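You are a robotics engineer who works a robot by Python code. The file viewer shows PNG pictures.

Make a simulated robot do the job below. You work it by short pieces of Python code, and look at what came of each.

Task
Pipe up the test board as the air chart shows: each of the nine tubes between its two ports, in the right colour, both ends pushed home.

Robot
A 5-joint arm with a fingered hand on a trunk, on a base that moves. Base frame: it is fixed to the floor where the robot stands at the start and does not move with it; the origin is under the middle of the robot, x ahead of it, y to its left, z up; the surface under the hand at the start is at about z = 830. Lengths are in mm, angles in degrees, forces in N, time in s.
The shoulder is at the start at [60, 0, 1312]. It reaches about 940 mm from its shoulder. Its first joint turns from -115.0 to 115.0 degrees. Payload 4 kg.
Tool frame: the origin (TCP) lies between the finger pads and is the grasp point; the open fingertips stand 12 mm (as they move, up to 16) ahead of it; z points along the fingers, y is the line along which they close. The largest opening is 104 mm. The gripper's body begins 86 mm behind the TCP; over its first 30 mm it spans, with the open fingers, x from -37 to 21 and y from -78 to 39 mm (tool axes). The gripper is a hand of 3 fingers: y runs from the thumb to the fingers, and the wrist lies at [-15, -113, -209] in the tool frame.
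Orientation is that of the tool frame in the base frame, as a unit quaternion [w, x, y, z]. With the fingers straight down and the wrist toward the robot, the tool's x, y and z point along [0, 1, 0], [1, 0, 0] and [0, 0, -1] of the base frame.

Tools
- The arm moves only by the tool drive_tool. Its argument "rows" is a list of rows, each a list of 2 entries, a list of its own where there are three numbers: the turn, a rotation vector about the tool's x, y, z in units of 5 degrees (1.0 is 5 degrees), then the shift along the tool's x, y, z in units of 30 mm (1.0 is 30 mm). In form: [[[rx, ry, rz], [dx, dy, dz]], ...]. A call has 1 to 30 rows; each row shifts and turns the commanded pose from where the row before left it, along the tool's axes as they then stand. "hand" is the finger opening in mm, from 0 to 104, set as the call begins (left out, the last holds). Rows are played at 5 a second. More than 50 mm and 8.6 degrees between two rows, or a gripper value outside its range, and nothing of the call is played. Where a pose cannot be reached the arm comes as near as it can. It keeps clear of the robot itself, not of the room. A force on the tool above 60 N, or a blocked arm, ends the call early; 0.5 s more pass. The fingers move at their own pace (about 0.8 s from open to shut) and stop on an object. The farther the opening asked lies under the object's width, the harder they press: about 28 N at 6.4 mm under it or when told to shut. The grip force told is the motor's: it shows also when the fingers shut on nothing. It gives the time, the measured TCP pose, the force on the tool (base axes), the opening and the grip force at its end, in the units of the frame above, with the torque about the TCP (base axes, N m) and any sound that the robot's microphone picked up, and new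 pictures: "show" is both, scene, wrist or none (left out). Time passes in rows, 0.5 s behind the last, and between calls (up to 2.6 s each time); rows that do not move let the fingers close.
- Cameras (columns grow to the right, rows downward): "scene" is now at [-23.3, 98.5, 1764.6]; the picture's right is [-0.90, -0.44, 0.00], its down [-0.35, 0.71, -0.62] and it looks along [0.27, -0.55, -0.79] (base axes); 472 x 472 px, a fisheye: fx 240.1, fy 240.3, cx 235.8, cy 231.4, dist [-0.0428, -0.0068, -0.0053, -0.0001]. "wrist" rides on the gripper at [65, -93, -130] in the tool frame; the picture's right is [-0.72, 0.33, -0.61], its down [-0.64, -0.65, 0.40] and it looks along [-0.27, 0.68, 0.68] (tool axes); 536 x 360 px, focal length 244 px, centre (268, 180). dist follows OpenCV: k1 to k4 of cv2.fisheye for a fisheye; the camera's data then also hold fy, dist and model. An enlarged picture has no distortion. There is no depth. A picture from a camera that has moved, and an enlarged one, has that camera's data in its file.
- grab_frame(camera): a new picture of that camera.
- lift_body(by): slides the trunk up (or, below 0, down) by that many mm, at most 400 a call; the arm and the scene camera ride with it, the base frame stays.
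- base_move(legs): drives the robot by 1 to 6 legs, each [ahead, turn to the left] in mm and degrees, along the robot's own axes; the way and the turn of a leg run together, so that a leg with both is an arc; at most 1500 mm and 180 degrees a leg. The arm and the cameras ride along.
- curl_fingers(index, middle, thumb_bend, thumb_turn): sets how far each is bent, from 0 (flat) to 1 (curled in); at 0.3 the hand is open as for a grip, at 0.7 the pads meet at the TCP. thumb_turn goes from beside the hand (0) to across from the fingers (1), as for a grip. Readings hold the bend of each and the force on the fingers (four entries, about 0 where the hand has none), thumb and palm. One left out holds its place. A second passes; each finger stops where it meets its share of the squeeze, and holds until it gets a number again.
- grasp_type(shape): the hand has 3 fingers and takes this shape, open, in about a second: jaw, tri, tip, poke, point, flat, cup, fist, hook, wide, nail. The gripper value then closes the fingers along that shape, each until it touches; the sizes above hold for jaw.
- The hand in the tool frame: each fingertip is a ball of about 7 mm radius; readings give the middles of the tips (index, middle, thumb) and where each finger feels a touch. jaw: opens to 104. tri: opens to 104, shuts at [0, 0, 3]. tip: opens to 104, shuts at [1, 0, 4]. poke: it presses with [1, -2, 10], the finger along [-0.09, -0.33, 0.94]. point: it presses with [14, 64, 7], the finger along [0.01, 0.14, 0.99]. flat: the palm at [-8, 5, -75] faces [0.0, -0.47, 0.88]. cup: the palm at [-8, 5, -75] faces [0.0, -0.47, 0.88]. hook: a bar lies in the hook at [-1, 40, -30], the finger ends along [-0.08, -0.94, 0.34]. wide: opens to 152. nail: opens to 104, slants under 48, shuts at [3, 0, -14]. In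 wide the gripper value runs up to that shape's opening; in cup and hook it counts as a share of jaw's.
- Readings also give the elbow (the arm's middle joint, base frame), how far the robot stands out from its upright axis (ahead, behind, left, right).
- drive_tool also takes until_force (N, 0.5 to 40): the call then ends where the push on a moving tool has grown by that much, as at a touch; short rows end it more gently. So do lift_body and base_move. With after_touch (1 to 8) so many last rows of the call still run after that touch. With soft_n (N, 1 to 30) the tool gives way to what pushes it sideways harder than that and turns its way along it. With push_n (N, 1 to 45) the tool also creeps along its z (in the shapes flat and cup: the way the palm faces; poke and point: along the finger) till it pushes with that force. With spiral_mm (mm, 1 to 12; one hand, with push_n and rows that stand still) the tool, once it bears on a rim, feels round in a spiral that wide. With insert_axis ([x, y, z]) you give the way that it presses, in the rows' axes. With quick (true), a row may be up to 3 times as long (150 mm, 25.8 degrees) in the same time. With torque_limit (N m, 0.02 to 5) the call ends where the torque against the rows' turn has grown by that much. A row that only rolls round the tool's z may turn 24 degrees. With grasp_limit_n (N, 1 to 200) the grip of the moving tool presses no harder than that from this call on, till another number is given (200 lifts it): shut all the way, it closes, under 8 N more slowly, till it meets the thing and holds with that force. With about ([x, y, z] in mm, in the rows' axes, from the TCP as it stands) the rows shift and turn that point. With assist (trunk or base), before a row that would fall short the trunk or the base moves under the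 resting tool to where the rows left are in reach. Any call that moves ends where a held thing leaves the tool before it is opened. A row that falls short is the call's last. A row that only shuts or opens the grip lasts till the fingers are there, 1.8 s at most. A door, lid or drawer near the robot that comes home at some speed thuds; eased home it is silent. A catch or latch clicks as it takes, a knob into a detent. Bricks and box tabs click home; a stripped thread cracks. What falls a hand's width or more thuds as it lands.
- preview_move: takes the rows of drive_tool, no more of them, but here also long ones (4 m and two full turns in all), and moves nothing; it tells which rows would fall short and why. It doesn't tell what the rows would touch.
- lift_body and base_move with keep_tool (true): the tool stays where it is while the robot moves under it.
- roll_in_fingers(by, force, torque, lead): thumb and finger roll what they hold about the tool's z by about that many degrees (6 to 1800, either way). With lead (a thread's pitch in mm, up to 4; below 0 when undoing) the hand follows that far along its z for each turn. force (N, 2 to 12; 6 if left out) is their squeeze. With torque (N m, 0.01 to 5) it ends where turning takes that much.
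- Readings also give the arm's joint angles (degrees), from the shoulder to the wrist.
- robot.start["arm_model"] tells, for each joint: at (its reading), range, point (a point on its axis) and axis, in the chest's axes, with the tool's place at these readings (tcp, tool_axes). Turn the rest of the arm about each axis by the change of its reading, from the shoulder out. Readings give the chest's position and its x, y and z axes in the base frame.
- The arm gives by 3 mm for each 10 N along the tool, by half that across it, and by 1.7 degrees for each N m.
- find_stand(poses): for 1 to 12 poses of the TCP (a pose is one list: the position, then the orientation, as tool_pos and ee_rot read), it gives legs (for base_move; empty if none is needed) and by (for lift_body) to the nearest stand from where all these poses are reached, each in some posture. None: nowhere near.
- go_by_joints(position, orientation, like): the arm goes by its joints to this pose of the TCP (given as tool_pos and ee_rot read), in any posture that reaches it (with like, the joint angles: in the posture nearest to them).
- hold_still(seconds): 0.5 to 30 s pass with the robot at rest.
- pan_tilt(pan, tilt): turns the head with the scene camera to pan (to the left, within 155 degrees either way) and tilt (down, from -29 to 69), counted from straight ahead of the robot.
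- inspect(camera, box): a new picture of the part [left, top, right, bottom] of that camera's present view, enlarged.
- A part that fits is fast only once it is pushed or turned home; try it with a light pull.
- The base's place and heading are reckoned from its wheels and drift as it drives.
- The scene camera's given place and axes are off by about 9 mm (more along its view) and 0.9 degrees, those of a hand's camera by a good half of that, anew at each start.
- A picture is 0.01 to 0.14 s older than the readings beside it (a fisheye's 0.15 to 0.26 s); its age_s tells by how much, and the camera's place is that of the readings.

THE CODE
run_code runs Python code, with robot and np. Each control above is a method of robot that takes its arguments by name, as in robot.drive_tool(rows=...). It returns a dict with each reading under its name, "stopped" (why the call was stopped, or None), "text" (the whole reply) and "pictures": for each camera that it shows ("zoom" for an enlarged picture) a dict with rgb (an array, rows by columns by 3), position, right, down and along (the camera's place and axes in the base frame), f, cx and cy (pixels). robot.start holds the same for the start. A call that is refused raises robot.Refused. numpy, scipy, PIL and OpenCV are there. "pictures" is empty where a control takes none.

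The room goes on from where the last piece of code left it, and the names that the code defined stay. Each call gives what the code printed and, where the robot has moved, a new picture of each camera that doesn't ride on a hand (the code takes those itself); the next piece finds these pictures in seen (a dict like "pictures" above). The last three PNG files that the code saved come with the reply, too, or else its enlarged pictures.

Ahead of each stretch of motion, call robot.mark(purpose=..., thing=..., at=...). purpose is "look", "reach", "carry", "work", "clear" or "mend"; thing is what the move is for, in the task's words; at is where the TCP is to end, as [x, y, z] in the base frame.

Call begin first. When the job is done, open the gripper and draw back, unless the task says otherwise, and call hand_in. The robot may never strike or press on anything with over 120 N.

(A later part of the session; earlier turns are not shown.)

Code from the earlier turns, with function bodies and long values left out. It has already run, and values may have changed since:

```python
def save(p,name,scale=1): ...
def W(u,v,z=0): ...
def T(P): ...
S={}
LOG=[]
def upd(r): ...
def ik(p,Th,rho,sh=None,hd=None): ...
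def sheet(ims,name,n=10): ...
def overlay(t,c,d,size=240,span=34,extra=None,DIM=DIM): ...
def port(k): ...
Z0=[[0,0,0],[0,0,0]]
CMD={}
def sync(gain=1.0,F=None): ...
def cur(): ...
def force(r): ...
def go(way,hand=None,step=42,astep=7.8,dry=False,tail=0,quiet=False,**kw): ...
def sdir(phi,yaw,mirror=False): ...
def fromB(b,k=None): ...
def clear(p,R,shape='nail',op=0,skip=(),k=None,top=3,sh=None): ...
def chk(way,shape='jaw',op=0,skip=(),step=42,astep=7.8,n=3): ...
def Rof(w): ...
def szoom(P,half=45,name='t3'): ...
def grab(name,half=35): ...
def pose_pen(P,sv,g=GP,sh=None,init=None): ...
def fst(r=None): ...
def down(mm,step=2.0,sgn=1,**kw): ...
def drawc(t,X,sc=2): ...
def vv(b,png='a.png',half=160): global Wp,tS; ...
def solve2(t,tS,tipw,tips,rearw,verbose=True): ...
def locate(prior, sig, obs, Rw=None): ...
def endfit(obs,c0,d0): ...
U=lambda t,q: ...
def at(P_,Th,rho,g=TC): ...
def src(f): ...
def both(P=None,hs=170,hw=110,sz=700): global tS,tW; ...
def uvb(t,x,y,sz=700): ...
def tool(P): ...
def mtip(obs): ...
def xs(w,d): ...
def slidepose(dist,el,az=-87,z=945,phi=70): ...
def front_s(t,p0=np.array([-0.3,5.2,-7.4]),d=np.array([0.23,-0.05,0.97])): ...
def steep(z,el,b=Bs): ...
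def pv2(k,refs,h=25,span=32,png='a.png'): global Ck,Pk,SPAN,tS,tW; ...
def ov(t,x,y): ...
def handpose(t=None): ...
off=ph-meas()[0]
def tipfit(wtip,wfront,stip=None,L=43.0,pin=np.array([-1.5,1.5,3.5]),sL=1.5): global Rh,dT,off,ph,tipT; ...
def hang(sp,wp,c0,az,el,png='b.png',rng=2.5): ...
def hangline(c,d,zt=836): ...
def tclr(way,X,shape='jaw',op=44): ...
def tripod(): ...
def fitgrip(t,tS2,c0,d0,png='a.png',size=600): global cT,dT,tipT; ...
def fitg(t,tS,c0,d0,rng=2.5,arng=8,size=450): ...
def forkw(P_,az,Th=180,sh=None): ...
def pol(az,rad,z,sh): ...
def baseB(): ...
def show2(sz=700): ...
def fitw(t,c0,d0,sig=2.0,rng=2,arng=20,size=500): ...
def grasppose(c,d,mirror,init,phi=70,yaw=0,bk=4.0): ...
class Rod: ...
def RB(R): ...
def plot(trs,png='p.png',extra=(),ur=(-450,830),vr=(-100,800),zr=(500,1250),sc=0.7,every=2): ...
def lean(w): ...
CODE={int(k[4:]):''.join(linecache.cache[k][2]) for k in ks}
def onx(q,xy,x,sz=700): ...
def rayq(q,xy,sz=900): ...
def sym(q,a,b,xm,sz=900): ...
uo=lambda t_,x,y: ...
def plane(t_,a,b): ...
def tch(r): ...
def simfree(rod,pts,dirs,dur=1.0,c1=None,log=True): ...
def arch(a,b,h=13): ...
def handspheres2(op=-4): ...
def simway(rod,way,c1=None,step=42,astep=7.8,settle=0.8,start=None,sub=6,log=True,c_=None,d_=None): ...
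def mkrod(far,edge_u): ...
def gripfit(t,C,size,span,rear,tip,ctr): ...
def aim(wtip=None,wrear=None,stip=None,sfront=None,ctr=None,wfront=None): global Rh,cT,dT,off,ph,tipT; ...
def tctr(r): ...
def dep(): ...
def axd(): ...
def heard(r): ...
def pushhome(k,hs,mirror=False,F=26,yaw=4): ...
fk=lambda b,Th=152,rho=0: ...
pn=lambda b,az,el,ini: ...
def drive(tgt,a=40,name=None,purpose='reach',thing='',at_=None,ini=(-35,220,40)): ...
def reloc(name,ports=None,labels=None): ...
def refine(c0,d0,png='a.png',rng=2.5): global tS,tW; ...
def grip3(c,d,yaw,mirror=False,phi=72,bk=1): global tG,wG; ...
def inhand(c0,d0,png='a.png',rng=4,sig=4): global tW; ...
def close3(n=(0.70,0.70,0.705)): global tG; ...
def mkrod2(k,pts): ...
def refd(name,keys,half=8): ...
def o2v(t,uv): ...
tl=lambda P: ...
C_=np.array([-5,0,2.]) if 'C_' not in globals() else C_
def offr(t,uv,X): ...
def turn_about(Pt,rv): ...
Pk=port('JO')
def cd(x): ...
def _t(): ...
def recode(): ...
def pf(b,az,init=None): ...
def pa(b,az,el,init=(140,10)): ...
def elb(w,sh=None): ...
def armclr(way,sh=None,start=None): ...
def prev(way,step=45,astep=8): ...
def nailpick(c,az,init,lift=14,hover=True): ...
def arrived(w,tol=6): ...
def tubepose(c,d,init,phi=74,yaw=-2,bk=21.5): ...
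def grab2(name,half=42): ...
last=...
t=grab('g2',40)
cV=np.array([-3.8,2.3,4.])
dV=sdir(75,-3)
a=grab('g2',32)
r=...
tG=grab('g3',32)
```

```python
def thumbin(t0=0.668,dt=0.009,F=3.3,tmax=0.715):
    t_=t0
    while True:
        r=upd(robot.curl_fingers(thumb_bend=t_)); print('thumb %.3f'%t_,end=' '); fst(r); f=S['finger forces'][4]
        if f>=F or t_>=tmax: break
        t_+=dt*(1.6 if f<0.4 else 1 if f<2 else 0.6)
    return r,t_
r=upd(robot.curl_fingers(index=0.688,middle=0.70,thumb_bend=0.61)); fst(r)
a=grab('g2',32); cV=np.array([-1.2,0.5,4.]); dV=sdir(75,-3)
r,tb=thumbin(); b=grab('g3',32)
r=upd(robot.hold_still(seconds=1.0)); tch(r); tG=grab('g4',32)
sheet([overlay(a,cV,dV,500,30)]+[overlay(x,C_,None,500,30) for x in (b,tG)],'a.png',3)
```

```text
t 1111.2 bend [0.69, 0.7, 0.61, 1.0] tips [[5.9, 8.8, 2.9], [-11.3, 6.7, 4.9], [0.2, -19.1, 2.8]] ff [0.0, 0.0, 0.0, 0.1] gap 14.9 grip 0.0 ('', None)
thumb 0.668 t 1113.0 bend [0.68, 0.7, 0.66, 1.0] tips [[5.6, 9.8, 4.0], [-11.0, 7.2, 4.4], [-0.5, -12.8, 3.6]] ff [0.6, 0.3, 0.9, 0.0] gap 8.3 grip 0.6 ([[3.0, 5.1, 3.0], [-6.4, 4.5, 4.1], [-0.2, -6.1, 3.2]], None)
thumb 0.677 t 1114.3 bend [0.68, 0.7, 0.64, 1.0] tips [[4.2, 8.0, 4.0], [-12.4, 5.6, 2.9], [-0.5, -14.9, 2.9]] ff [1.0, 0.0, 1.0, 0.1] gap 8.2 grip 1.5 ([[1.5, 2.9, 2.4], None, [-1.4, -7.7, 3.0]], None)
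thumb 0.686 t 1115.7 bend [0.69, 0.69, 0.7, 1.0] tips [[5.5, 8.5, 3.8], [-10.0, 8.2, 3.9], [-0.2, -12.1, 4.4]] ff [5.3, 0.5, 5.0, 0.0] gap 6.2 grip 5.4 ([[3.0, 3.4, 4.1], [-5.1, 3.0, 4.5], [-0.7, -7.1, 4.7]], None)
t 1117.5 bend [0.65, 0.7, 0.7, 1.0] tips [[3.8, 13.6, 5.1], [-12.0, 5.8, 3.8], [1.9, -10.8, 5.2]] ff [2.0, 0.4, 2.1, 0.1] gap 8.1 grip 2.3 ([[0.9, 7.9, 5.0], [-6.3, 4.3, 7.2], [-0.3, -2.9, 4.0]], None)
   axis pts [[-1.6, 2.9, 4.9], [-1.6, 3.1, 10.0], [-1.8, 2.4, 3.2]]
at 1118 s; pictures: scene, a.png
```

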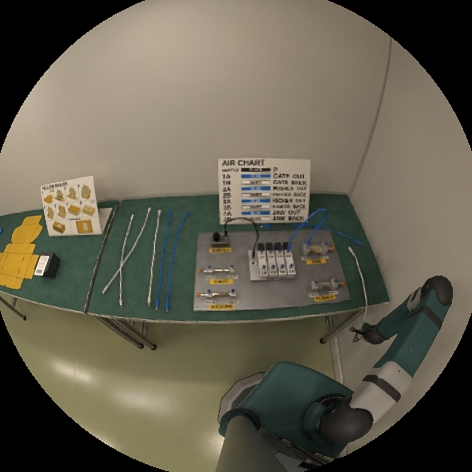

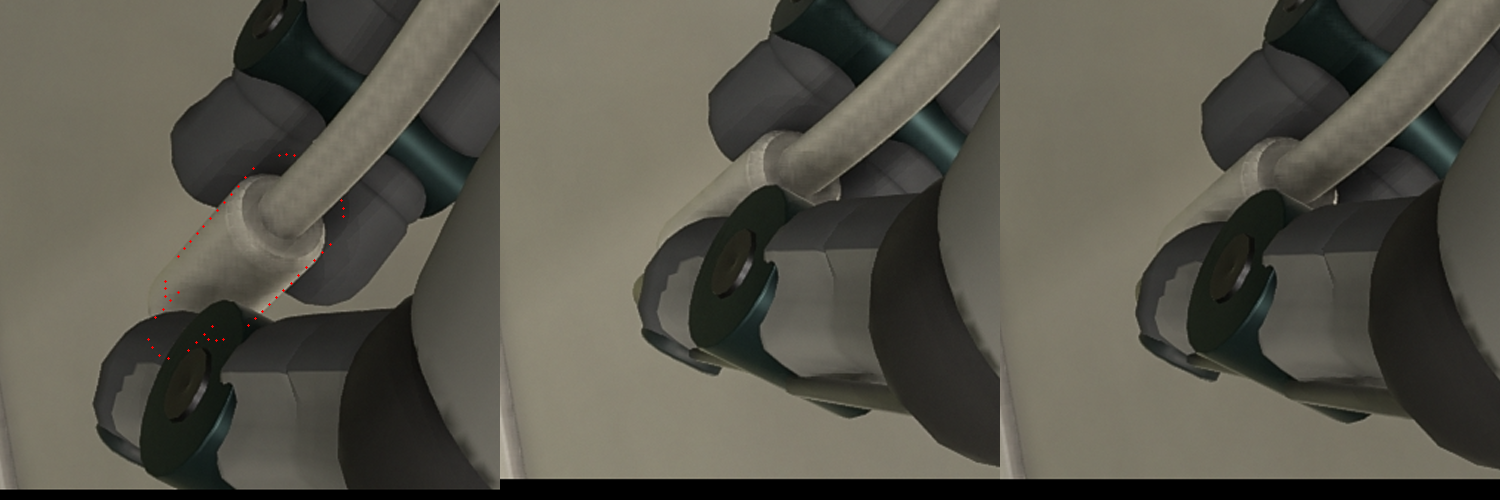

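```python
for k in range(200,336):
    L_=[l.strip()[:130] for l in CODE[k].split('\n') if ('curl_fingers' in l or 'grasp_limit' in l or 'grasp_type' in l) and 'def ' not in l]
    if L_: print(k,L_)
last=None
for L in LOG:
    if 'bend' not in L: continue
    ff=L['finger forces'][[0,1,4]]
    if 400<L['clock']<770 and ff.max()>0.5 and L['bend'][1]<0.85 and L['bend'][1]>0.5:
        key=(tuple(L['bend'][:3].tolist()),tuple(np.round(ff/2)))
        if key!=last: print(L['clock'],L['bend'][:3].tolist(),np.round(L['fingertips']).astype(int).tolist(),ff.tolist(),L['grip_force'])
        last=key
```

```text
209 ['r=upd(robot.curl_fingers(index=0.42)); fst(r); print(T(force(r)).round(1))']
219 ['r=upd(robot.curl_fingers(index=0.68,middle=0.47,thumb_bend=0.70)); fst(r)']
221 ['r=upd(robot.curl_fingers(middle=0.72)); fst(r)']
222 ['r=upd(robot.curl_fingers(index=0.585)); fst(r)']
223 ['r=upd(robot.curl_fingers(index=0.68,middle=0.47,thumb_bend=0.70)); fst(r)']
225 ['r=upd(robot.curl_fingers(middle=0.72)); fst(r)', 'r=upd(robot.curl_fingers(index=0.61,thumb_bend=0.69)); fst(r)']
229 ['r=upd(robot.curl_fingers(index=0.47,middle=0.73,thumb_bend=0.70)); fst(r)']
231 ['r=upd(robot.curl_fingers(index=0.68,middle=0.50)); fst(r)']
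234 ['r=upd(robot.curl_fingers(middle=0.73)); fst(r)']
235 ['r=upd(robot.curl_fingers(index=0.42)); fst(r)']
237 ['r=upd(robot.curl_fingers(index=0.645)); fst(r)']
238 ['r=upd(robot.curl_fingers(index=0.665)); fst(r)']
239 ['r=upd(robot.curl_fingers(middle=0.69,thumb_bend=0.67)); fst(r)']
241 ['r=upd(robot.curl_fingers(index=0.645,middle=0.665,thumb_bend=0.62)); fst(r)']
245 ['r=upd(robot.curl_fingers(index=0.675,middle=0.68,thumb_bend=0.675)); fst(r)']
248 ['r=upd(robot.curl_fingers(middle=0.73,thumb_bend=0.71)); fst(r)', 'r=upd(robot.curl_fingers(index=0.42)); fst(r)']
249 ['r=upd(robot.curl_fingers(index=0.62)); fst(r)']
250 ['r=upd(robot.curl_fingers(index=0.66)); fst(r)']
251 ['r=upd(robot.curl_fingers(index=0.675,middle=0.695,thumb_bend=0.695)); fst(r)']
252 ['r=upd(robot.curl_fingers(index=0.705,middle=0.705,thumb_bend=0.745)); fst(r); print(T(force(r)).round(1))']
255 ['r=upd(robot.curl_fingers(middle=0.72)); fst(r)']
264 ['r=upd(robot.curl_fingers(index=0.58,middle=0.58,thumb_bend=0.56)); fst(r)']
275 ["r=upd(robot.grasp_type(shape='nail'))"]
276 ['r=upd(robot.drive_tool(rows=[Z0]*5,push_n=3,insert_axis=ax_,hand=0,grasp_limit_n=7)); fst(r); print(T(force(r)).round(1))']
278 ['r=still(2,hand=50,grasp_limit_n=200)']
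280 ["r=upd(robot.grasp_type(shape='jaw'))"]
282 ['r=upd(robot.curl_fingers(index=0.705,middle=0.705,thumb_bend=0.64)); fst(r)', 'r=upd(robot.curl_fingers(thumb_bend=0.70)); fst(r)']
294 ["r=go(way,step=30); r=upd(robot.grasp_type(shape='nail'))"]
296 ['r=still(2,hand=50,grasp_limit_n=200)']
298 ["r=upd(robot.grasp_type(shape='jaw'))", 'r=go([(fromB([-40,300,1000]),125,-45),(polar(62,440,1000),143,0)],hand=44,grasp_limit_n=200,step=48,astep=8)']
303 ['r=upd(robot.curl_fingers(index=0.71,middle=0.715,thumb_bend=0.64)); fst(r)', 'r=upd(robot.curl_fingers(thumb_bend=0.715)); fst(r)']
322 ['r=upd(robot.curl_fingers(index=0.58,middle=0.58,thumb_bend=tb) if i==0 else robot.curl_fingers(thumb_bend=tb)); fst(r)']
333 ["r=upd(robot.grasp_type(shape='nail'))"]
334 ['r=still(2,hand=50,grasp_limit_n=200)']
442.4 [0.69, 0.71, 0.7] [[7, 7, 3], [-10, 6, 2], [0, -12, 4]] [8.8, 3.6, 11.6] 12.1
445.7 [0.68, 0.71, 0.69] [[7, 8, 5], [-10, 6, 2], [0, -9, 3]] [9.6, 4.4, 11.6] 13.0
451.1 [0.67, 0.71, 0.69] [[7, 8, 5], [-10, 6, 2], [-2, -11, 3]] [10.9, 5.4, 11.2] 13.5
453.1 [0.72, 0.7, 0.7] [[6, -2, 2], [-11, 8, 3], [1, -12, 4]] [4.0, 5.2, 3.5] 6.9
591.1 [0.69, 0.71, 0.72] [[7, 7, 4], [-11, 6, 3], [7, -4, 2]] [0.0, 3.5, 0.0] 1.3
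596.6 [0.7, 0.7, 0.72] [[7, 7, 4], [-10, 8, 4], [6, -4, 2]] [0.0, 0.6, 0.0] 0.2
601.0 [0.7, 0.71, 0.72] [[7, 6, 3], [-10, 4, 1], [6, -5, 2]] [0.0, 2.0, 0.1] 0.6
614.3 [0.67, 0.72, 0.7] [[6, 9, 5], [-10, -1, 5], [0, -8, 4]] [1.5, 0.0, 0.0] 5.2
615.8 [0.68, 0.72, 0.7] [[5, 8, 4], [-11, -2, 4], [0, -8, 4]] [1.0, 0.1, 0.0] 5.0
618.6 [0.68, 0.72, 0.7] [[5, 8, 4], [-11, -2, 4], [0, -8, 4]] [3.2, 0.0, 0.1] 5.4
620.8 [0.69, 0.72, 0.7] [[6, 8, 4], [-11, -2, 4], [-3, -7, 3]] [9.4, 0.0, 11.4] 5.3
622.2 [0.68, 0.72, 0.7] [[6, 9, 5], [-11, -2, 4], [-2, -7, 3]] [5.3, 0.1, 2.4] 4.6
623.3 [0.68, 0.72, 0.7] [[6, 9, 5], [-11, -2, 4], [-2, -7, 3]] [2.0, 0.0, 0.0] 4.9
658.0 [0.7, 0.7, 0.64] [[7, 7, 4], [-11, 7, 4], [2, -17, 3]] [0.9, 0.0, 0.9] 1.3
659.5 [0.67, 0.7, 0.7] [[5, 10, 4], [-10, 6, 4], [0, -11, 4]] [7.1, 2.2, 7.1] 7.5
665.2 [0.68, 0.7, 0.7] [[5, 9, 4], [-11, 6, 4], [0, -12, 5]] [6.9, 2.4, 7.4] 7.8
668.8 [0.69, 0.7, 0.7] [[5, 8, 3], [-11, 6, 4], [1, -12, 5]] [6.5, 2.4, 7.8] 8.4
748.8 [0.71, 0.7, 0.68] [[7, 4, 3], [-7, 7, 4], [2, -11, 3]] [9.4, 16.3, 16.0] 20.6
at 1118 s; pictures: none, as the robot has not moved
```

```python
r=upd(robot.grasp_type(shape='tri')); fst(r)
r=upd(robot.drive_tool(rows=[Z0]*3,hand=24,grasp_limit_n=7)); fst(r)
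a=grab('g2',36); cV=np.array([-1.2,0.5,5.]); dV=sdir(75,-3)
r=upd(robot.drive_tool(rows=[Z0]*4,hand=0,grasp_limit_n=7)); tch(r); b=grab('g3',32)
for i in range(2): r=upd(robot.hold_still(seconds=1.0)); tch(r)
tG=grab('g4',32)
sheet([overlay(a,cV,dV,500,30)]+[overlay(x,C_,None,500,30) for x in (b,tG)],'a.png',3)
```

```text
t 1118.5 bend [0.31, 0.33, 0.34, 1.0] tips [[8.7, 58.2, 3.2], [-8.2, 55.7, 5.3], [0.2, -58.1, 1.8]] ff [0.0, 0.0, 0.0, 0.1] gap 96.7 grip 0.1 ('', None)
t 1120.8 bend [0.62, 0.62, 0.6, 1.0] tips [[8.8, 18.7, 4.1], [-8.7, 17.4, 3.4], [0.6, -19.1, 2.1]] ff [0.0, 0.0, 0.0, 0.0] gap 24.4 grip 0.1 ('', None)
t 1122.8 bend [0.69, 0.69, 0.68, 1.0] tips [[8.9, 7.9, 4.5], [-8.1, 8.1, 5.2], [-0.5, -10.8, 2.9]] ff [3.0, 4.4, 6.1, 0.0] gap 4.2 grip 6.7 ([[3.6, 5.0, 3.2], [-5.0, 5.4, 6.0], [-0.7, -4.7, 2.4]], None)
   axis pts [[-1.2, 2.4, 2.0], [-0.9, 1.8, 7.1], [-0.9, 0.9, 1.9]]
t 1123.8 bend [0.69, 0.69, 0.68, 1.0] tips [[8.2, 8.6, 4.2], [-8.1, 8.1, 5.2], [-0.5, -10.8, 2.9]] ff [3.1, 4.4, 6.1, 0.0] gap 3.8 grip 7.2 ([[4.5, 5.5, 2.8], [-5.5, 5.0, 5.9], [0.1, -5.1, 2.4]], None)
   axis pts [[0.4, 2.0, 1.2], [-2.0, 0.8, 6.9], [0.7, 0.4, 1.9]]
t 1124.8 bend [0.69, 0.69, 0.68, 1.0] tips [[8.2, 8.6, 4.2], [-8.1, 8.1, 5.2], [-0.5, -10.8, 2.9]] ff [3.1, 4.4, 6.1, 0.1] gap 3.8 grip 6.8 ([[4.0, 4.6, 3.1], [-4.7, 5.0, 5.4], [0.2, -4.8, 3.6]], None)
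   axis pts [[0.0, 0.8, 2.1], [-0.6, 1.2, 5.6], [0.8, 0.7, 4.2]]
at 1125 s; pictures: scene, a.png
```

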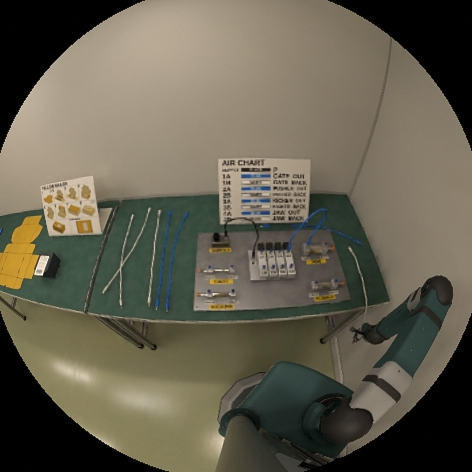

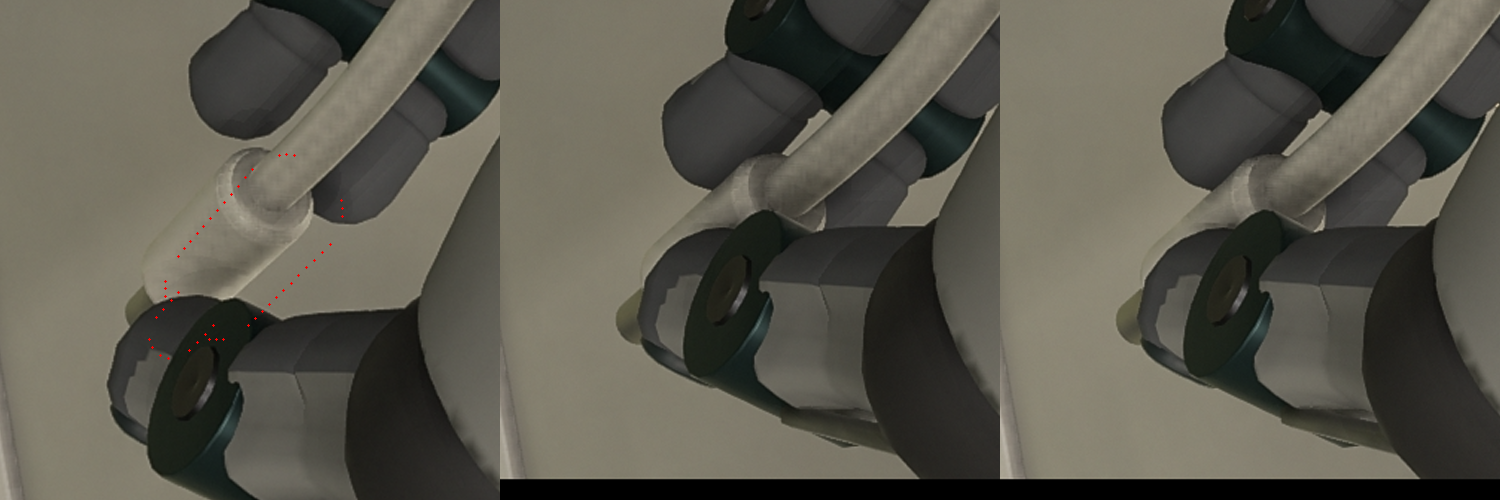

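```python
CTR=np.array([-0.2,0.9,3.8]); dT=sdir(75,-3)
cT,dT=gripfit(tG,C_,500,30,(279,196),(136,319),CTR); tipT=cT+26*dT
wI=pose_pen(port('4B')+[0,0,16],dT,tipT,init=(135,10)); print(np.round(wI[1:]),ik(*wI).round(),clear(wI[0],Rof(wI),'jaw',0))
way1=[(fromB([678,105,838]),151,-10),(fromB([682,100,1028]),144,-13),(fromB([692,70,1195]),140,-16),(fromB([712,38,1212]),140,-18)]
way2=[(fromB([712,22,1160]),140,-20),(fromB([700,32,1050]),140,-22),(fromB([655,122,1025]),137,-22),(fromB([585,200,1020]),133,-18),(fromB([505,280,1015]),129,-10),(fromB([430,365,1000]),130,0),(wI[0]+W(8,-4,14),wI[1],wI[2]),wI]
chk(way1+way2); assert prev(way1)
robot.mark(purpose='carry',thing='white tube end to port 4B',at=[float(x) for x in wI[0]])
r=go(way1[:2],step=38,tail=1); tch(r); t1_=grab('g3',32)
sheet([overlay(tG,cT,dT,600,34),overlay(t1_,cT,dT,600,34)],'a.png',2)
```

```text
c [-0.6  0.7  9.5] d [-0.16 -0.06  0.99] tip [-4.7 -0.9 35.2] along -5.7 cost 2.4
[139.  14.] [-36.  37. 116. -14.  14.] [('index-4At', 35.9), ('thumb-4B', 41.6), ('thumb-3B', 48.9)]
31 rows; least [(35.9, 'index-4At', 30), (44.1, 'index-4At', 29), (52.7, 'palm-table', 1)] IK bad [] q end [-36.  37. 116. -14.  14.]
14 every row is in reach
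t 1127.3 uvz [ 697.3   66.6 1028.4] Th 144.1 rho -13.0 off 0.13 F [ 0.1 -0.2  0.7] gap 3.3 grip 6.9 sh [ 354. -184. 1200.] hd 46.3 q [ 11.2  11.6 137.4  -4.9 -13.1] None
  err [-0.8 -1.1 -0.3] 0.10 deg ff [3.6 5.  0.1 0.  6.4 0. ] [[4.9, 5.6, 1.7], [-4.6, 3.9, 3.9], [-1.0, -5.5, 4.1]]
t 1127.3 bend [0.69, 0.69, 0.68, 1.0] tips [[8.4, 8.0, 4.3], [-8.1, 8.1, 5.2], [-0.5, -10.8, 2.9]] ff [3.6, 5.0, 6.4, 0.0] gap 3.3 grip 6.9 ([[4.9, 5.6, 1.7], [-4.6, 3.9, 3.9], [-1.0, -5.5, 4.1]], None)
   axis pts [[1.0, 2.9, -1.2], [-1.1, -0.3, 2.6], [-1.5, -0.1, 5.3]]
at 1128 s; pictures: scene, a.png
```

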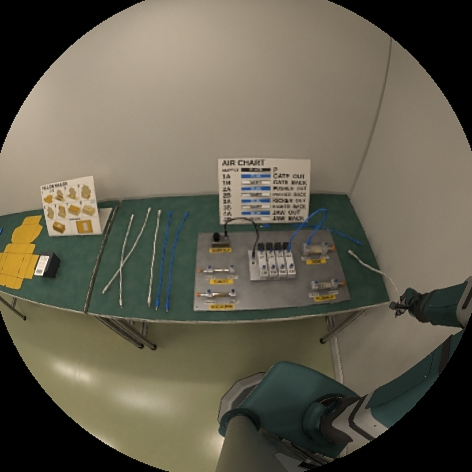

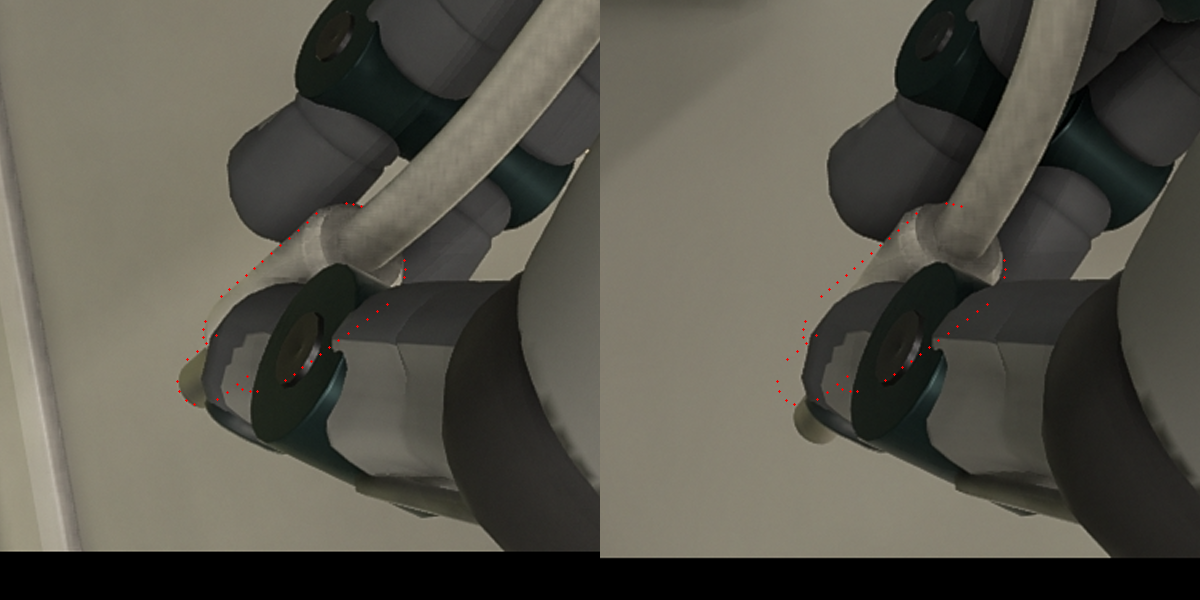

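```python
r=go(way1[2:],step=36,tail=2,quiet=True); tch(r)
if not r['stopped']:
    r=go(way2,step=32,tail=2); tch(r)
t1=szoom(fromB([430,260,860]),230,'k9'); save(t1,'b.png',1.6)
if not r['stopped']: pv2('4B',['3B','2B','4B','3A'],h=22,span=36)
```

```text
t 1133.2 bend [0.69, 0.69, 0.68, 1.0] tips [[8.4, 8.0, 4.3], [-8.1, 8.1, 5.2], [-0.5, -10.8, 2.9]] ff [3.9, 5.7, 6.3, 0.0] gap 3.3 grip 6.7 ([[5.4, 6.5, 0.5], [-4.6, 3.7, 3.6], [-1.0, -4.6, 3.6]], None)
   axis pts [[2.1, 4.8, -3.7], [-1.2, -0.5, 2.1], [-1.4, 0.9, 4.2]]
t 1138.7 uvz [402.2 378.  952. ] Th 138.6 rho 13.9 off -0.23 F [ 0.7 -0.5 -0.3] gap 2.5 grip 7.5 sh [ 353. -184. 1200.] hd 46.3 q [-36.3  37.1 115.7 -14.3  13.8] None
  err [0.4 0.3 0.1] 0.22 deg ff [2.2 5.4 0.  0.  6.2 0. ] [[5.4, 4.0, 3.0], [-5.6, 5.0, 5.9], [0.0, -5.2, 2.8]]
t 1138.7 bend [0.7, 0.68, 0.68, 1.0] tips [[9.4, 5.2, 4.1], [-7.9, 8.6, 4.4], [-0.5, -10.8, 2.9]] ff [2.2, 5.4, 6.2, 0.0] gap 2.5 grip 7.5 ([[5.4, 4.0, 3.0], [-5.6, 5.0, 5.9], [0.0, -5.2, 2.8]], None)
   axis pts [[0.2, 2.4, 1.6], [-2.8, 0.5, 7.8], [0.5, 0.4, 2.7]]
p1 [[-1.7, 1.2], [-1.7, 1.3]]
p2 [[-0.9, 0.2], [-0.8, 0.1], [-0.9, 0.1]]
at 1140 s; pictures: scene, b.png, a.png
```

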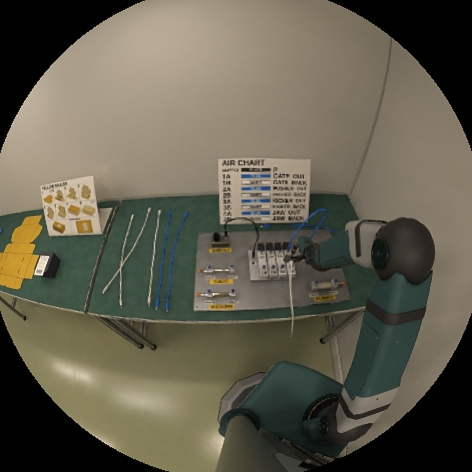

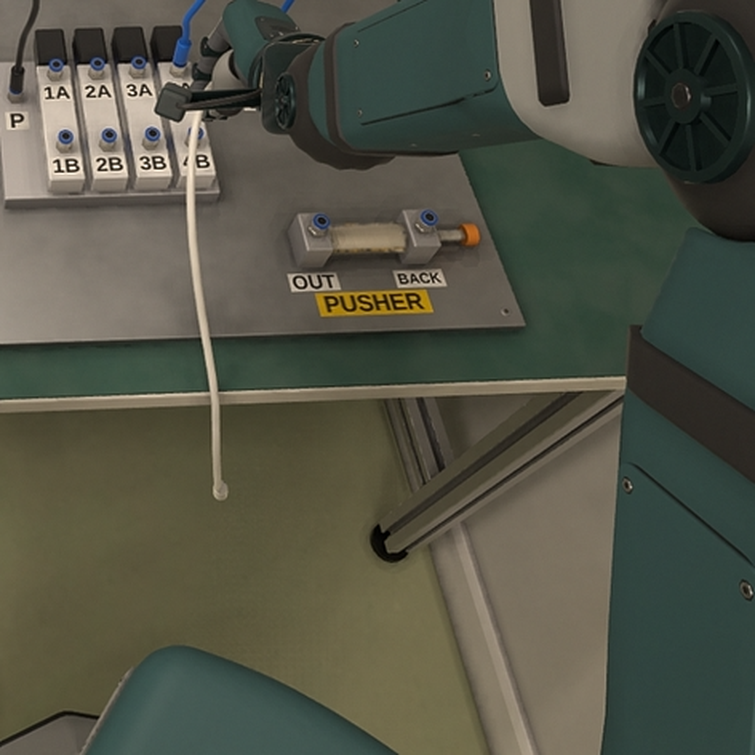

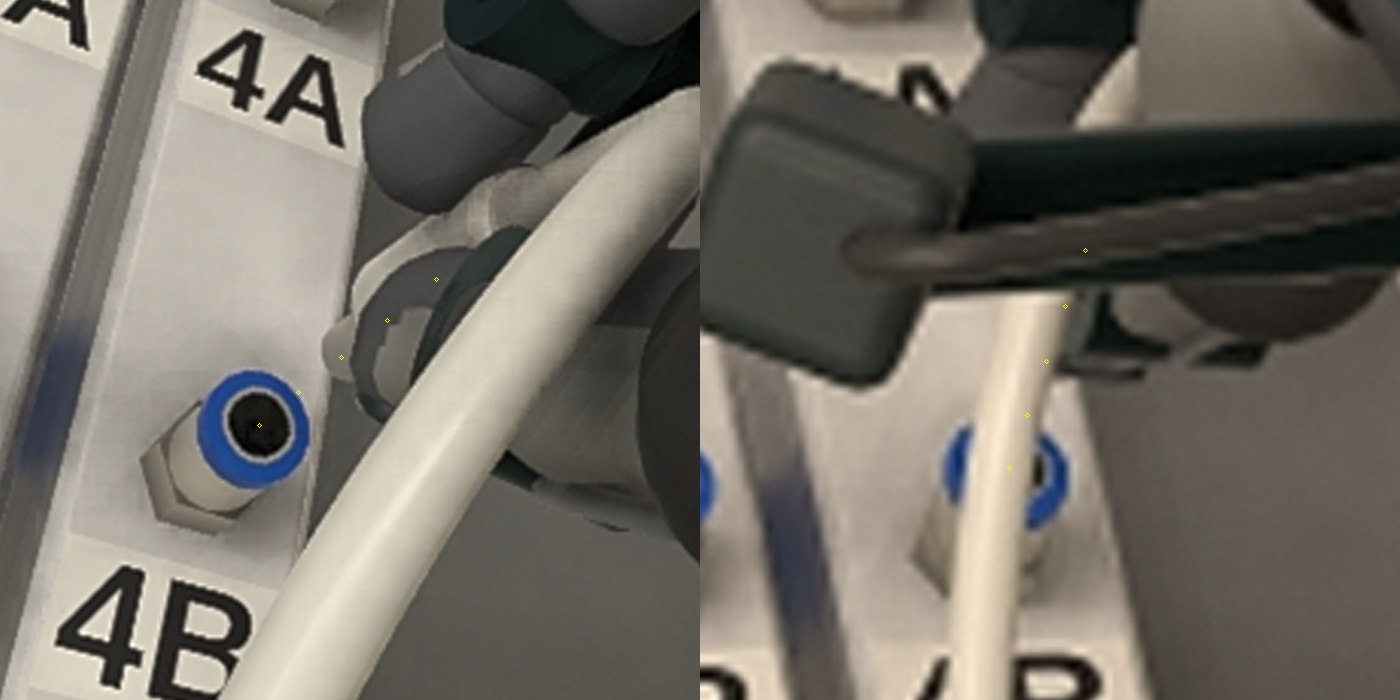

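```python
def fctr():
    a,b,c=np.array(S['fingertips'],float); n=np.cross(b-a,c-a); M=np.array([b-a,c-a,n]); return np.linalg.solve(M,[(b@b-a@a)/2,(c@c-a@a)/2,n@a])
print(fctr().round(1),tctr(r).round(1)); CTR=(fctr()+tctr(r))/2
aim(wtip=(349,348),wrear=(520,214))
w=pose_pen(Pk-off+[0,0,4],dT,tipT,init=cur()[1:]); print(np.round(w[1:]),clear(w[0],Rof(w),'jaw',0,skip=('4B',)))
r=go([w],step=5,astep=3); tch(r)
pv2('4B',['3B','2B','3A'],h=12,span=28)
```

```text
[-0.6  0.3  3.7] [-0.5  1.3  4. ]
cT [-0.6  1.3 10.3] dT [-0.17  0.04  0.99] tip-port [ 2.3  2.8 16.7] lean [ 0.04  0.09 -1.  ] off [ 0.7 -0.5  1.1] cost 1.9
[144.  16.] [('index-4At', 31.7), ('thumb-3B', 39.0), ('index-4A', 45.6)]
t 1141.2 uvz [402.2 378.  940.9] Th 143.8 rho 16.5 off 0.06 F [ 0.3  0.4 -1.5] gap 3.9 grip 7.4 sh [ 353. -184. 1200.] hd 46.3 q [-36.3  39.  111.9  -7.2  16.5] None
  err [ 0.3 -0.1  0.9] 0.23 deg ff [2.9 5.2 0.  0.  6.6 0. ] [[4.8, 3.1, 2.9], [-5.1, 5.0, 5.9], [0.3, -5.1, 1.8]]
t 1141.2 bend [0.7, 0.68, 0.68, 1.0] tips [[9.0, 6.3, 3.3], [-9.1, 9.2, 5.5], [0.5, -10.3, 3.2]] ff [2.9, 5.2, 6.6, 0.0] gap 3.9 grip 7.4 ([[4.8, 3.1, 2.9], [-5.1, 5.0, 5.9], [0.3, -5.1, 1.8]], None)
   axis pts [[0.4, -0.3, 2.5], [-1.2, 1.0, 6.3], [0.1, 0.3, 0.3]]
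p1 [[0.5, 0.7]]
p2 [[-0.9, 0.2], [-0.9, 0.2], [-1.0, 0.1]]
at 1141 s; pictures: scene, b.png, a.png
```

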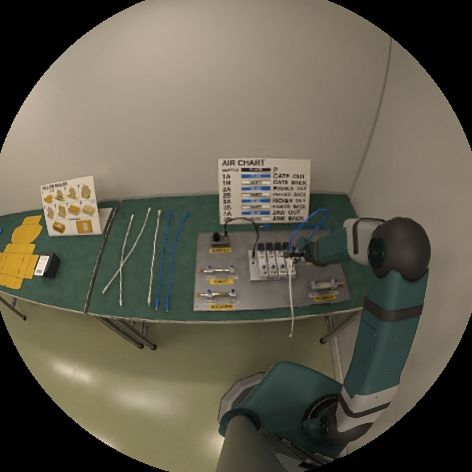

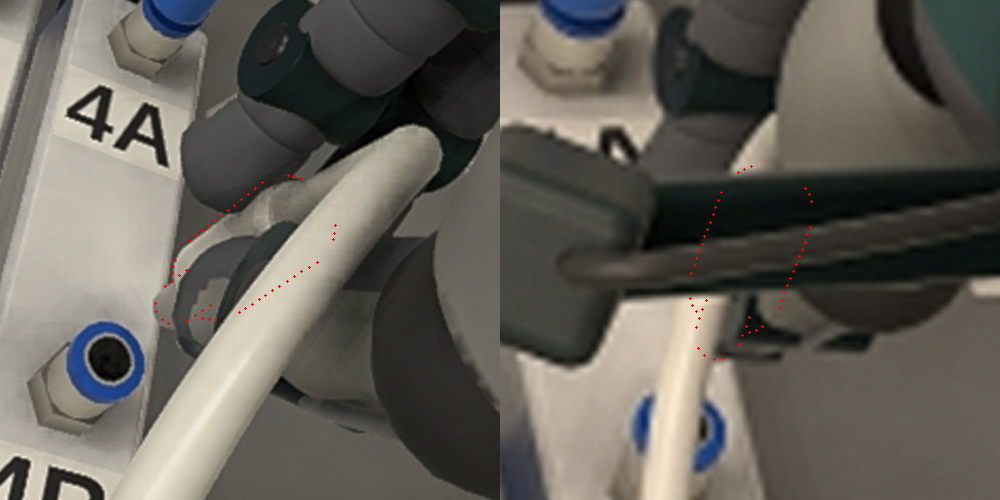

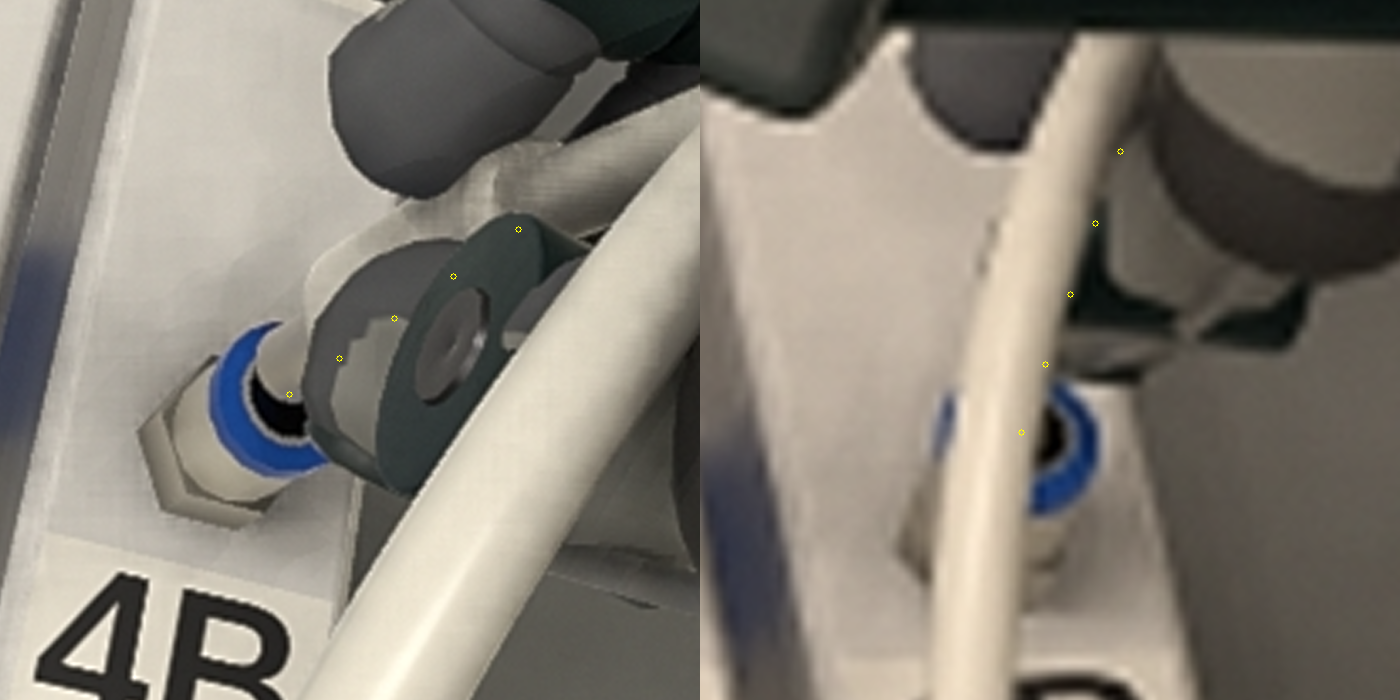

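```python
CTR=(fctr()+tctr(r))/2
aim(wtip=(292,369),wrear=(543,203))
def feed(F=8,sp=3):
    z0=S['p'][2]
    r=upd(robot.drive_tool(rows=[Z0]*5,push_n=F,insert_axis=axd(),spiral_mm=sp)); F_=force(r); sync(1,F_ if np.linalg.norm(F_)>2.5 else None); fst(r)
    print('dz %.1f'%(S['p'][2]-z0),'dep',dep(),T(F_).round(1),r['stopped'],[l for l in r['text'].split('\n') if 'went' in l or 'heard' in l]); return r
w=pose_pen(Pk-off+[0,0,1.5],dT,tipT,init=cur()[1:]); print(np.round(w[1:]),T(w[0]-S['p']).round(1))
robot.mark(purpose='work',thing='white tube into 4B',at=[float(x) for x in w[0]-[0,0,14]])
r=go([w],step=3,astep=2,quiet=True)
r=down(7,1.75,until_force=2.5); print(dep(),T(force(r)).round(1),r['stopped']); fst(r)
pv2('4B',['3B','2B','3A'],h=12,span=28)
```

```text
cT [-0.8  1.5 10.2] dT [-0.11  0.02  0.99] tip-port [-1.8  0.2  4.9] lean [-0.06  0.01 -1.  ] off [-0.1 -0.6  1. ] cost 2.0
[144.  11.] [-0.3  0.  -3.4]
[ 0.  -1.2 -4. ] [0.1 0.3 0.1] stopped in row 4: the force on the tool changed by as much as was asked; the commanded pose now lies on the row's line, as far along as the tool got
t 1144.2 bend [0.7, 0.68, 0.68, 1.0] tips [[9.0, 6.3, 3.3], [-9.1, 9.2, 5.5], [-0.1, -9.7, 2.5]] ff [2.9, 5.7, 7.1, 0.1] gap 4.0 grip 6.6 ([[4.7, 2.4, 2.6], [-5.2, 6.0, 6.9], [0.1, -5.1, 1.4]], "stopped in row 4: the force on the tool changed by as much as was asked; the commanded pose now lies on the row's line, as far along as the tool got")
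p1 [[-0.6, -0.8]]
p2 [[-1.0, 0.2], [-0.9, 0.2], [-1.0, 0.2]]
at 1144 s; pictures: scene, b.png, a.png
```

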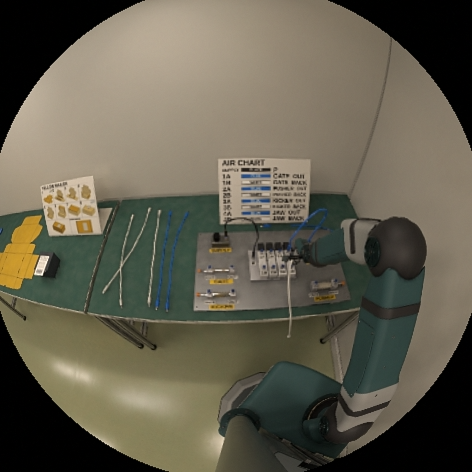

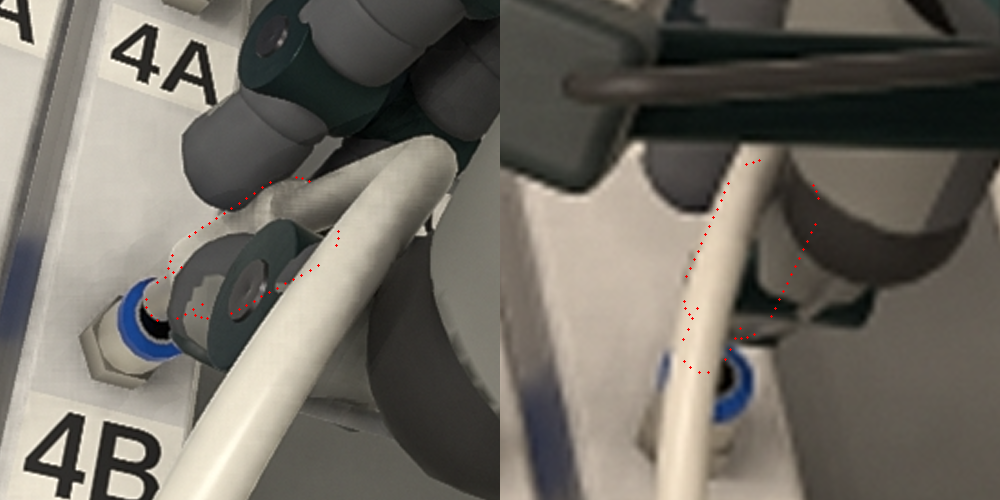

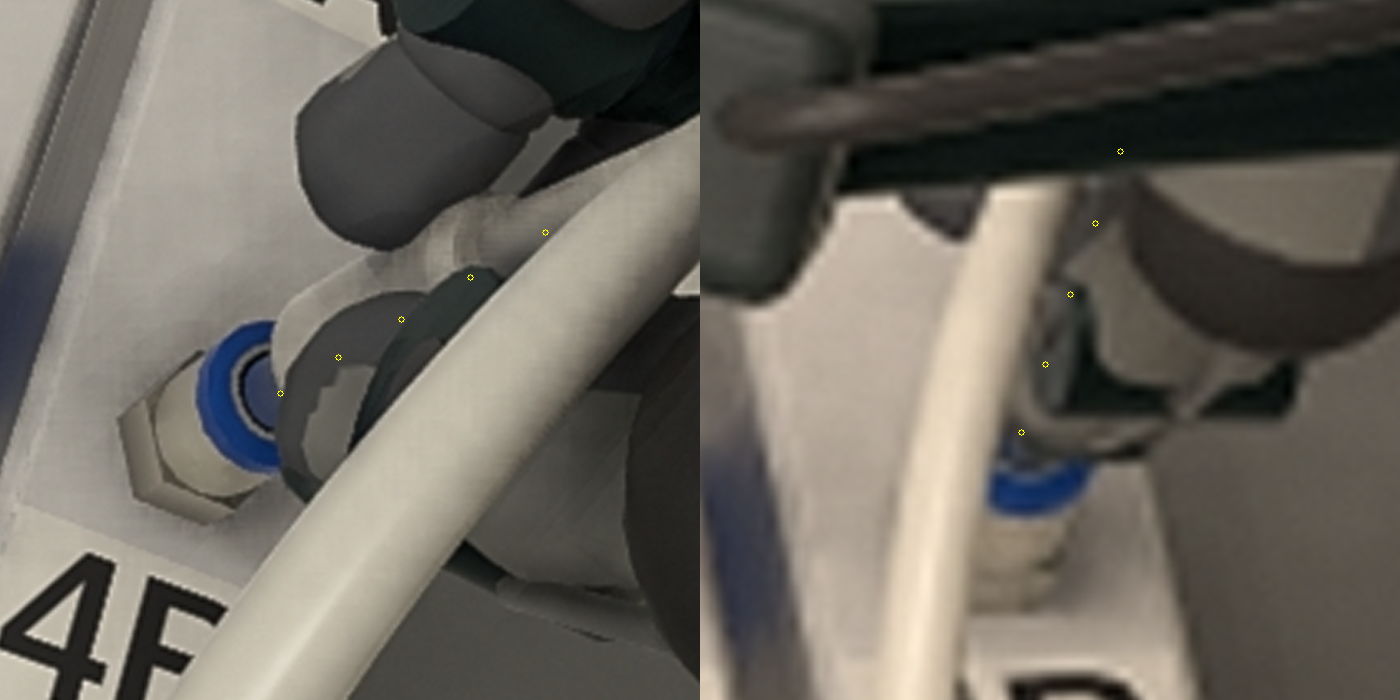

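```python
z0=S['p'][2]
r=upd(robot.drive_tool(rows=[Z0]*4,push_n=8,insert_axis=axd(),grasp_limit_n=14)); sync(1,force(r)); print(dep(),T(force(r)).round(1),r['stopped'],heard(r)); fst(r)
r=upd(robot.drive_tool(rows=[Z0]*3,grasp_limit_n=200)); fst(r)
r=upd(robot.drive_tool(rows=[Z0]*5,push_n=24,insert_axis=axd())); sync(1,force(r)); print(dep(),T(force(r)).round(1),r['stopped'],heard(r)); fst(r)
pv2('4B',['3B','2B','3A'],h=12,span=28)
```

```text
[ 0.1 -0.7 -7.2] [0.6 0.5 3.3] None []
t 1145.3 bend [0.71, 0.68, 0.67, 1.0] tips [[9.0, 6.3, 3.3], [-8.8, 8.2, 4.1], [0.9, -9.2, 2.1]] ff [5.4, 9.2, 12.1, 0.0] gap 4.1 grip 14.4 ([[5.2, 3.5, 2.7], [-5.7, 5.9, 6.8], [-0.1, -4.4, 2.3]], None)
t 1146.0 bend [0.71, 0.67, 0.68, 1.0] tips [[8.9, 3.8, 2.7], [-9.6, 9.6, 5.2], [0.2, -5.6, 0.4]] ff [18.0, 23.4, 23.6, 0.0] gap 2.7 grip 27.4 ([[4.4, 3.2, 1.6], [-5.0, 8.2, 7.8], [0.2, -2.3, 1.8]], None)
[  0.5  -0.3 -11.2] [-1.1 -3.  17.9] None []
t 1147.6 bend [0.72, 0.68, 0.68, 1.0] tips [[8.2, 0.5, 0.0], [-10.1, 10.2, 4.6], [0.4, -5.2, 0.9]] ff [18.9, 22.8, 28.4, 0.0] gap 3.2 grip 27.6 ([[4.2, 4.3, -2.3], [-7.7, 8.3, 8.7], [0.0, 0.1, 0.7]], None)
p1 [[-1.0, 1.4]]
p2 [[-1.0, -0.0], [-1.0, -0.0], [-1.1, -0.1]]
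at 1148 s; pictures: scene, a.png
```

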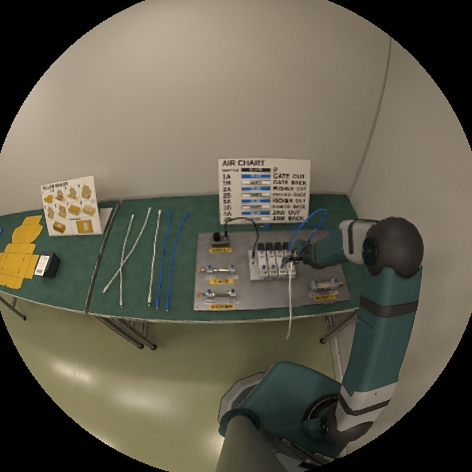

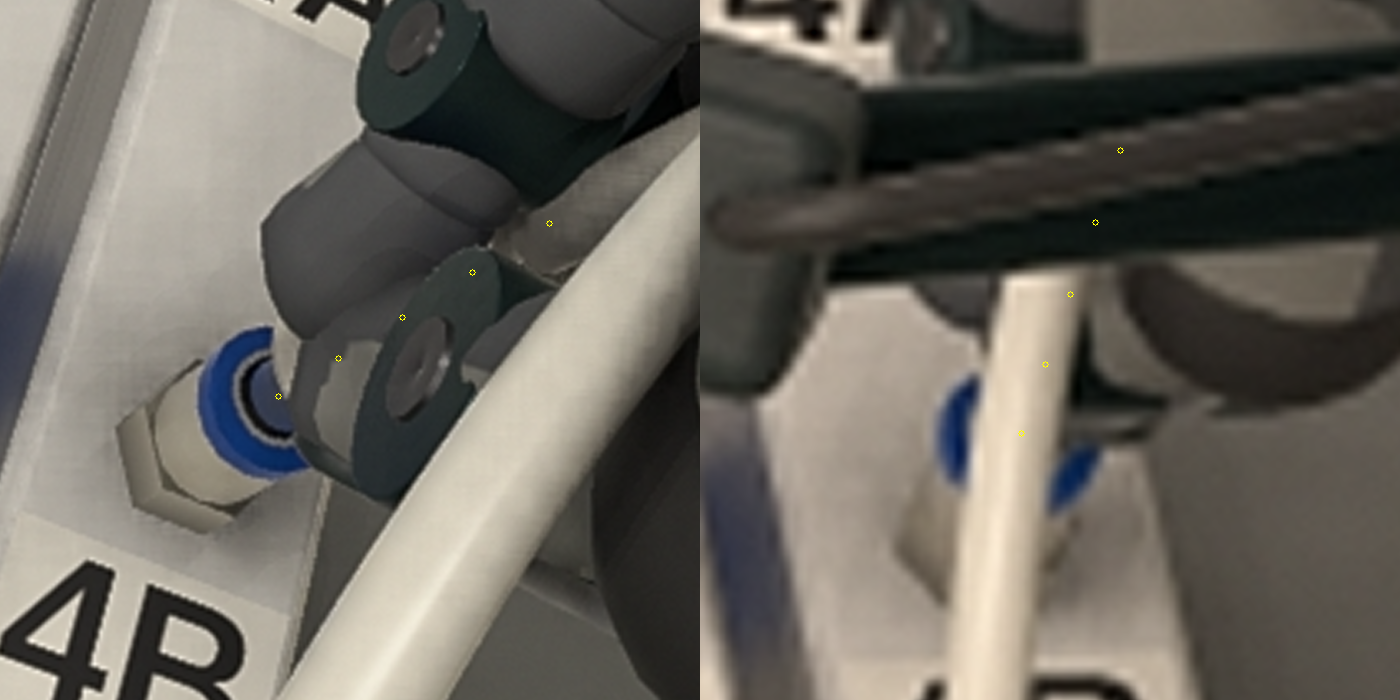

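```python
r=upd(robot.drive_tool(rows=[Z0]*4,push_n=26,insert_axis=axd())); sync(1,force(r)); print(dep(),T(force(r)).round(1),r['stopped'],heard(r)); fst(r)
pv2('4B',['3B','2B','3A'],h=12,span=28)
```

```text
[  0.7  -0.6 -11.5] [-3.9 -6.4 23.5] None []
t 1148.5 bend [0.72, 0.68, 0.68, 1.0] tips [[8.5, 0.1, 0.7], [-10.9, 8.4, 3.9], [0.4, -5.2, 0.9]] ff [22.5, 23.8, 29.5, 0.0] gap 3.2 grip 27.9 ([[4.9, 5.3, -3.8], [-7.2, 6.9, 7.9], [0.1, 0.5, 1.0]], None)
p1 [[-0.8, 0.8]]
p2 [[-1.2, 0.2], [-1.2, 0.1], [-1.3, 0.0]]
at 1149 s; pictures: scene, a.png
```

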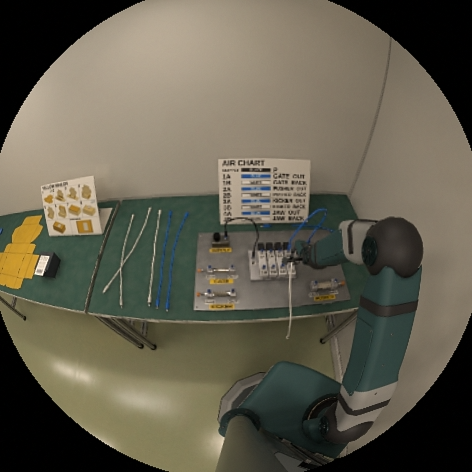

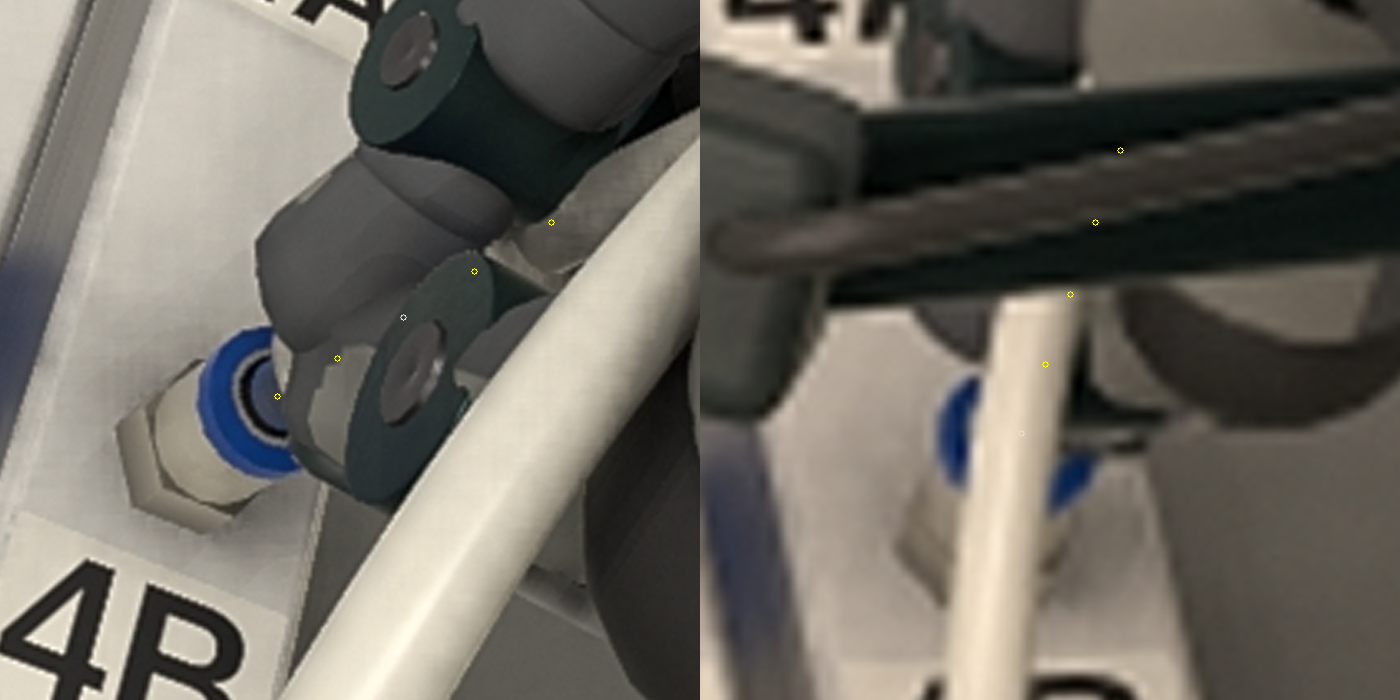

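```python
def pushy(F,shift,n=3,tail=2,**kw):
    dl=CMD['R'].T@shift/30/n
    r=upd(robot.drive_tool(rows=[[[0,0,0],[float(x) for x in dl]]]*n+[Z0]*tail,push_n=F,insert_axis=axd(),**kw)); F_=np.array(r['wrist_force']); sync(1,F_); print(dep(),T(F_).round(1),r['stopped'],heard(r)); fst(r); return r
r=pushy(25,W(-1.4,-2.3,0))
pv2('4B',['3B','2B','3A'],h=12,span=28)
```

```text
[  0.6  -0.9 -12.1] [-3.1 -2.5 22.8] None []
t 1149.7 bend [0.72, 0.68, 0.69, 1.0] tips [[8.5, 0.1, 0.7], [-10.9, 8.4, 3.9], [0.7, -4.4, 0.0]] ff [23.0, 25.3, 27.7, 0.1] gap 3.2 grip 27.8 ([[5.0, 4.7, -4.1], [-7.4, 6.5, 8.0], [1.4, 0.0, 0.2]], None)
p1 [[-1.4, -0.1]]
p2 [[-0.9, 0.2], [-0.9, 0.2], [-1.0, 0.1]]
at 1150 s; pictures: scene, a.png
```

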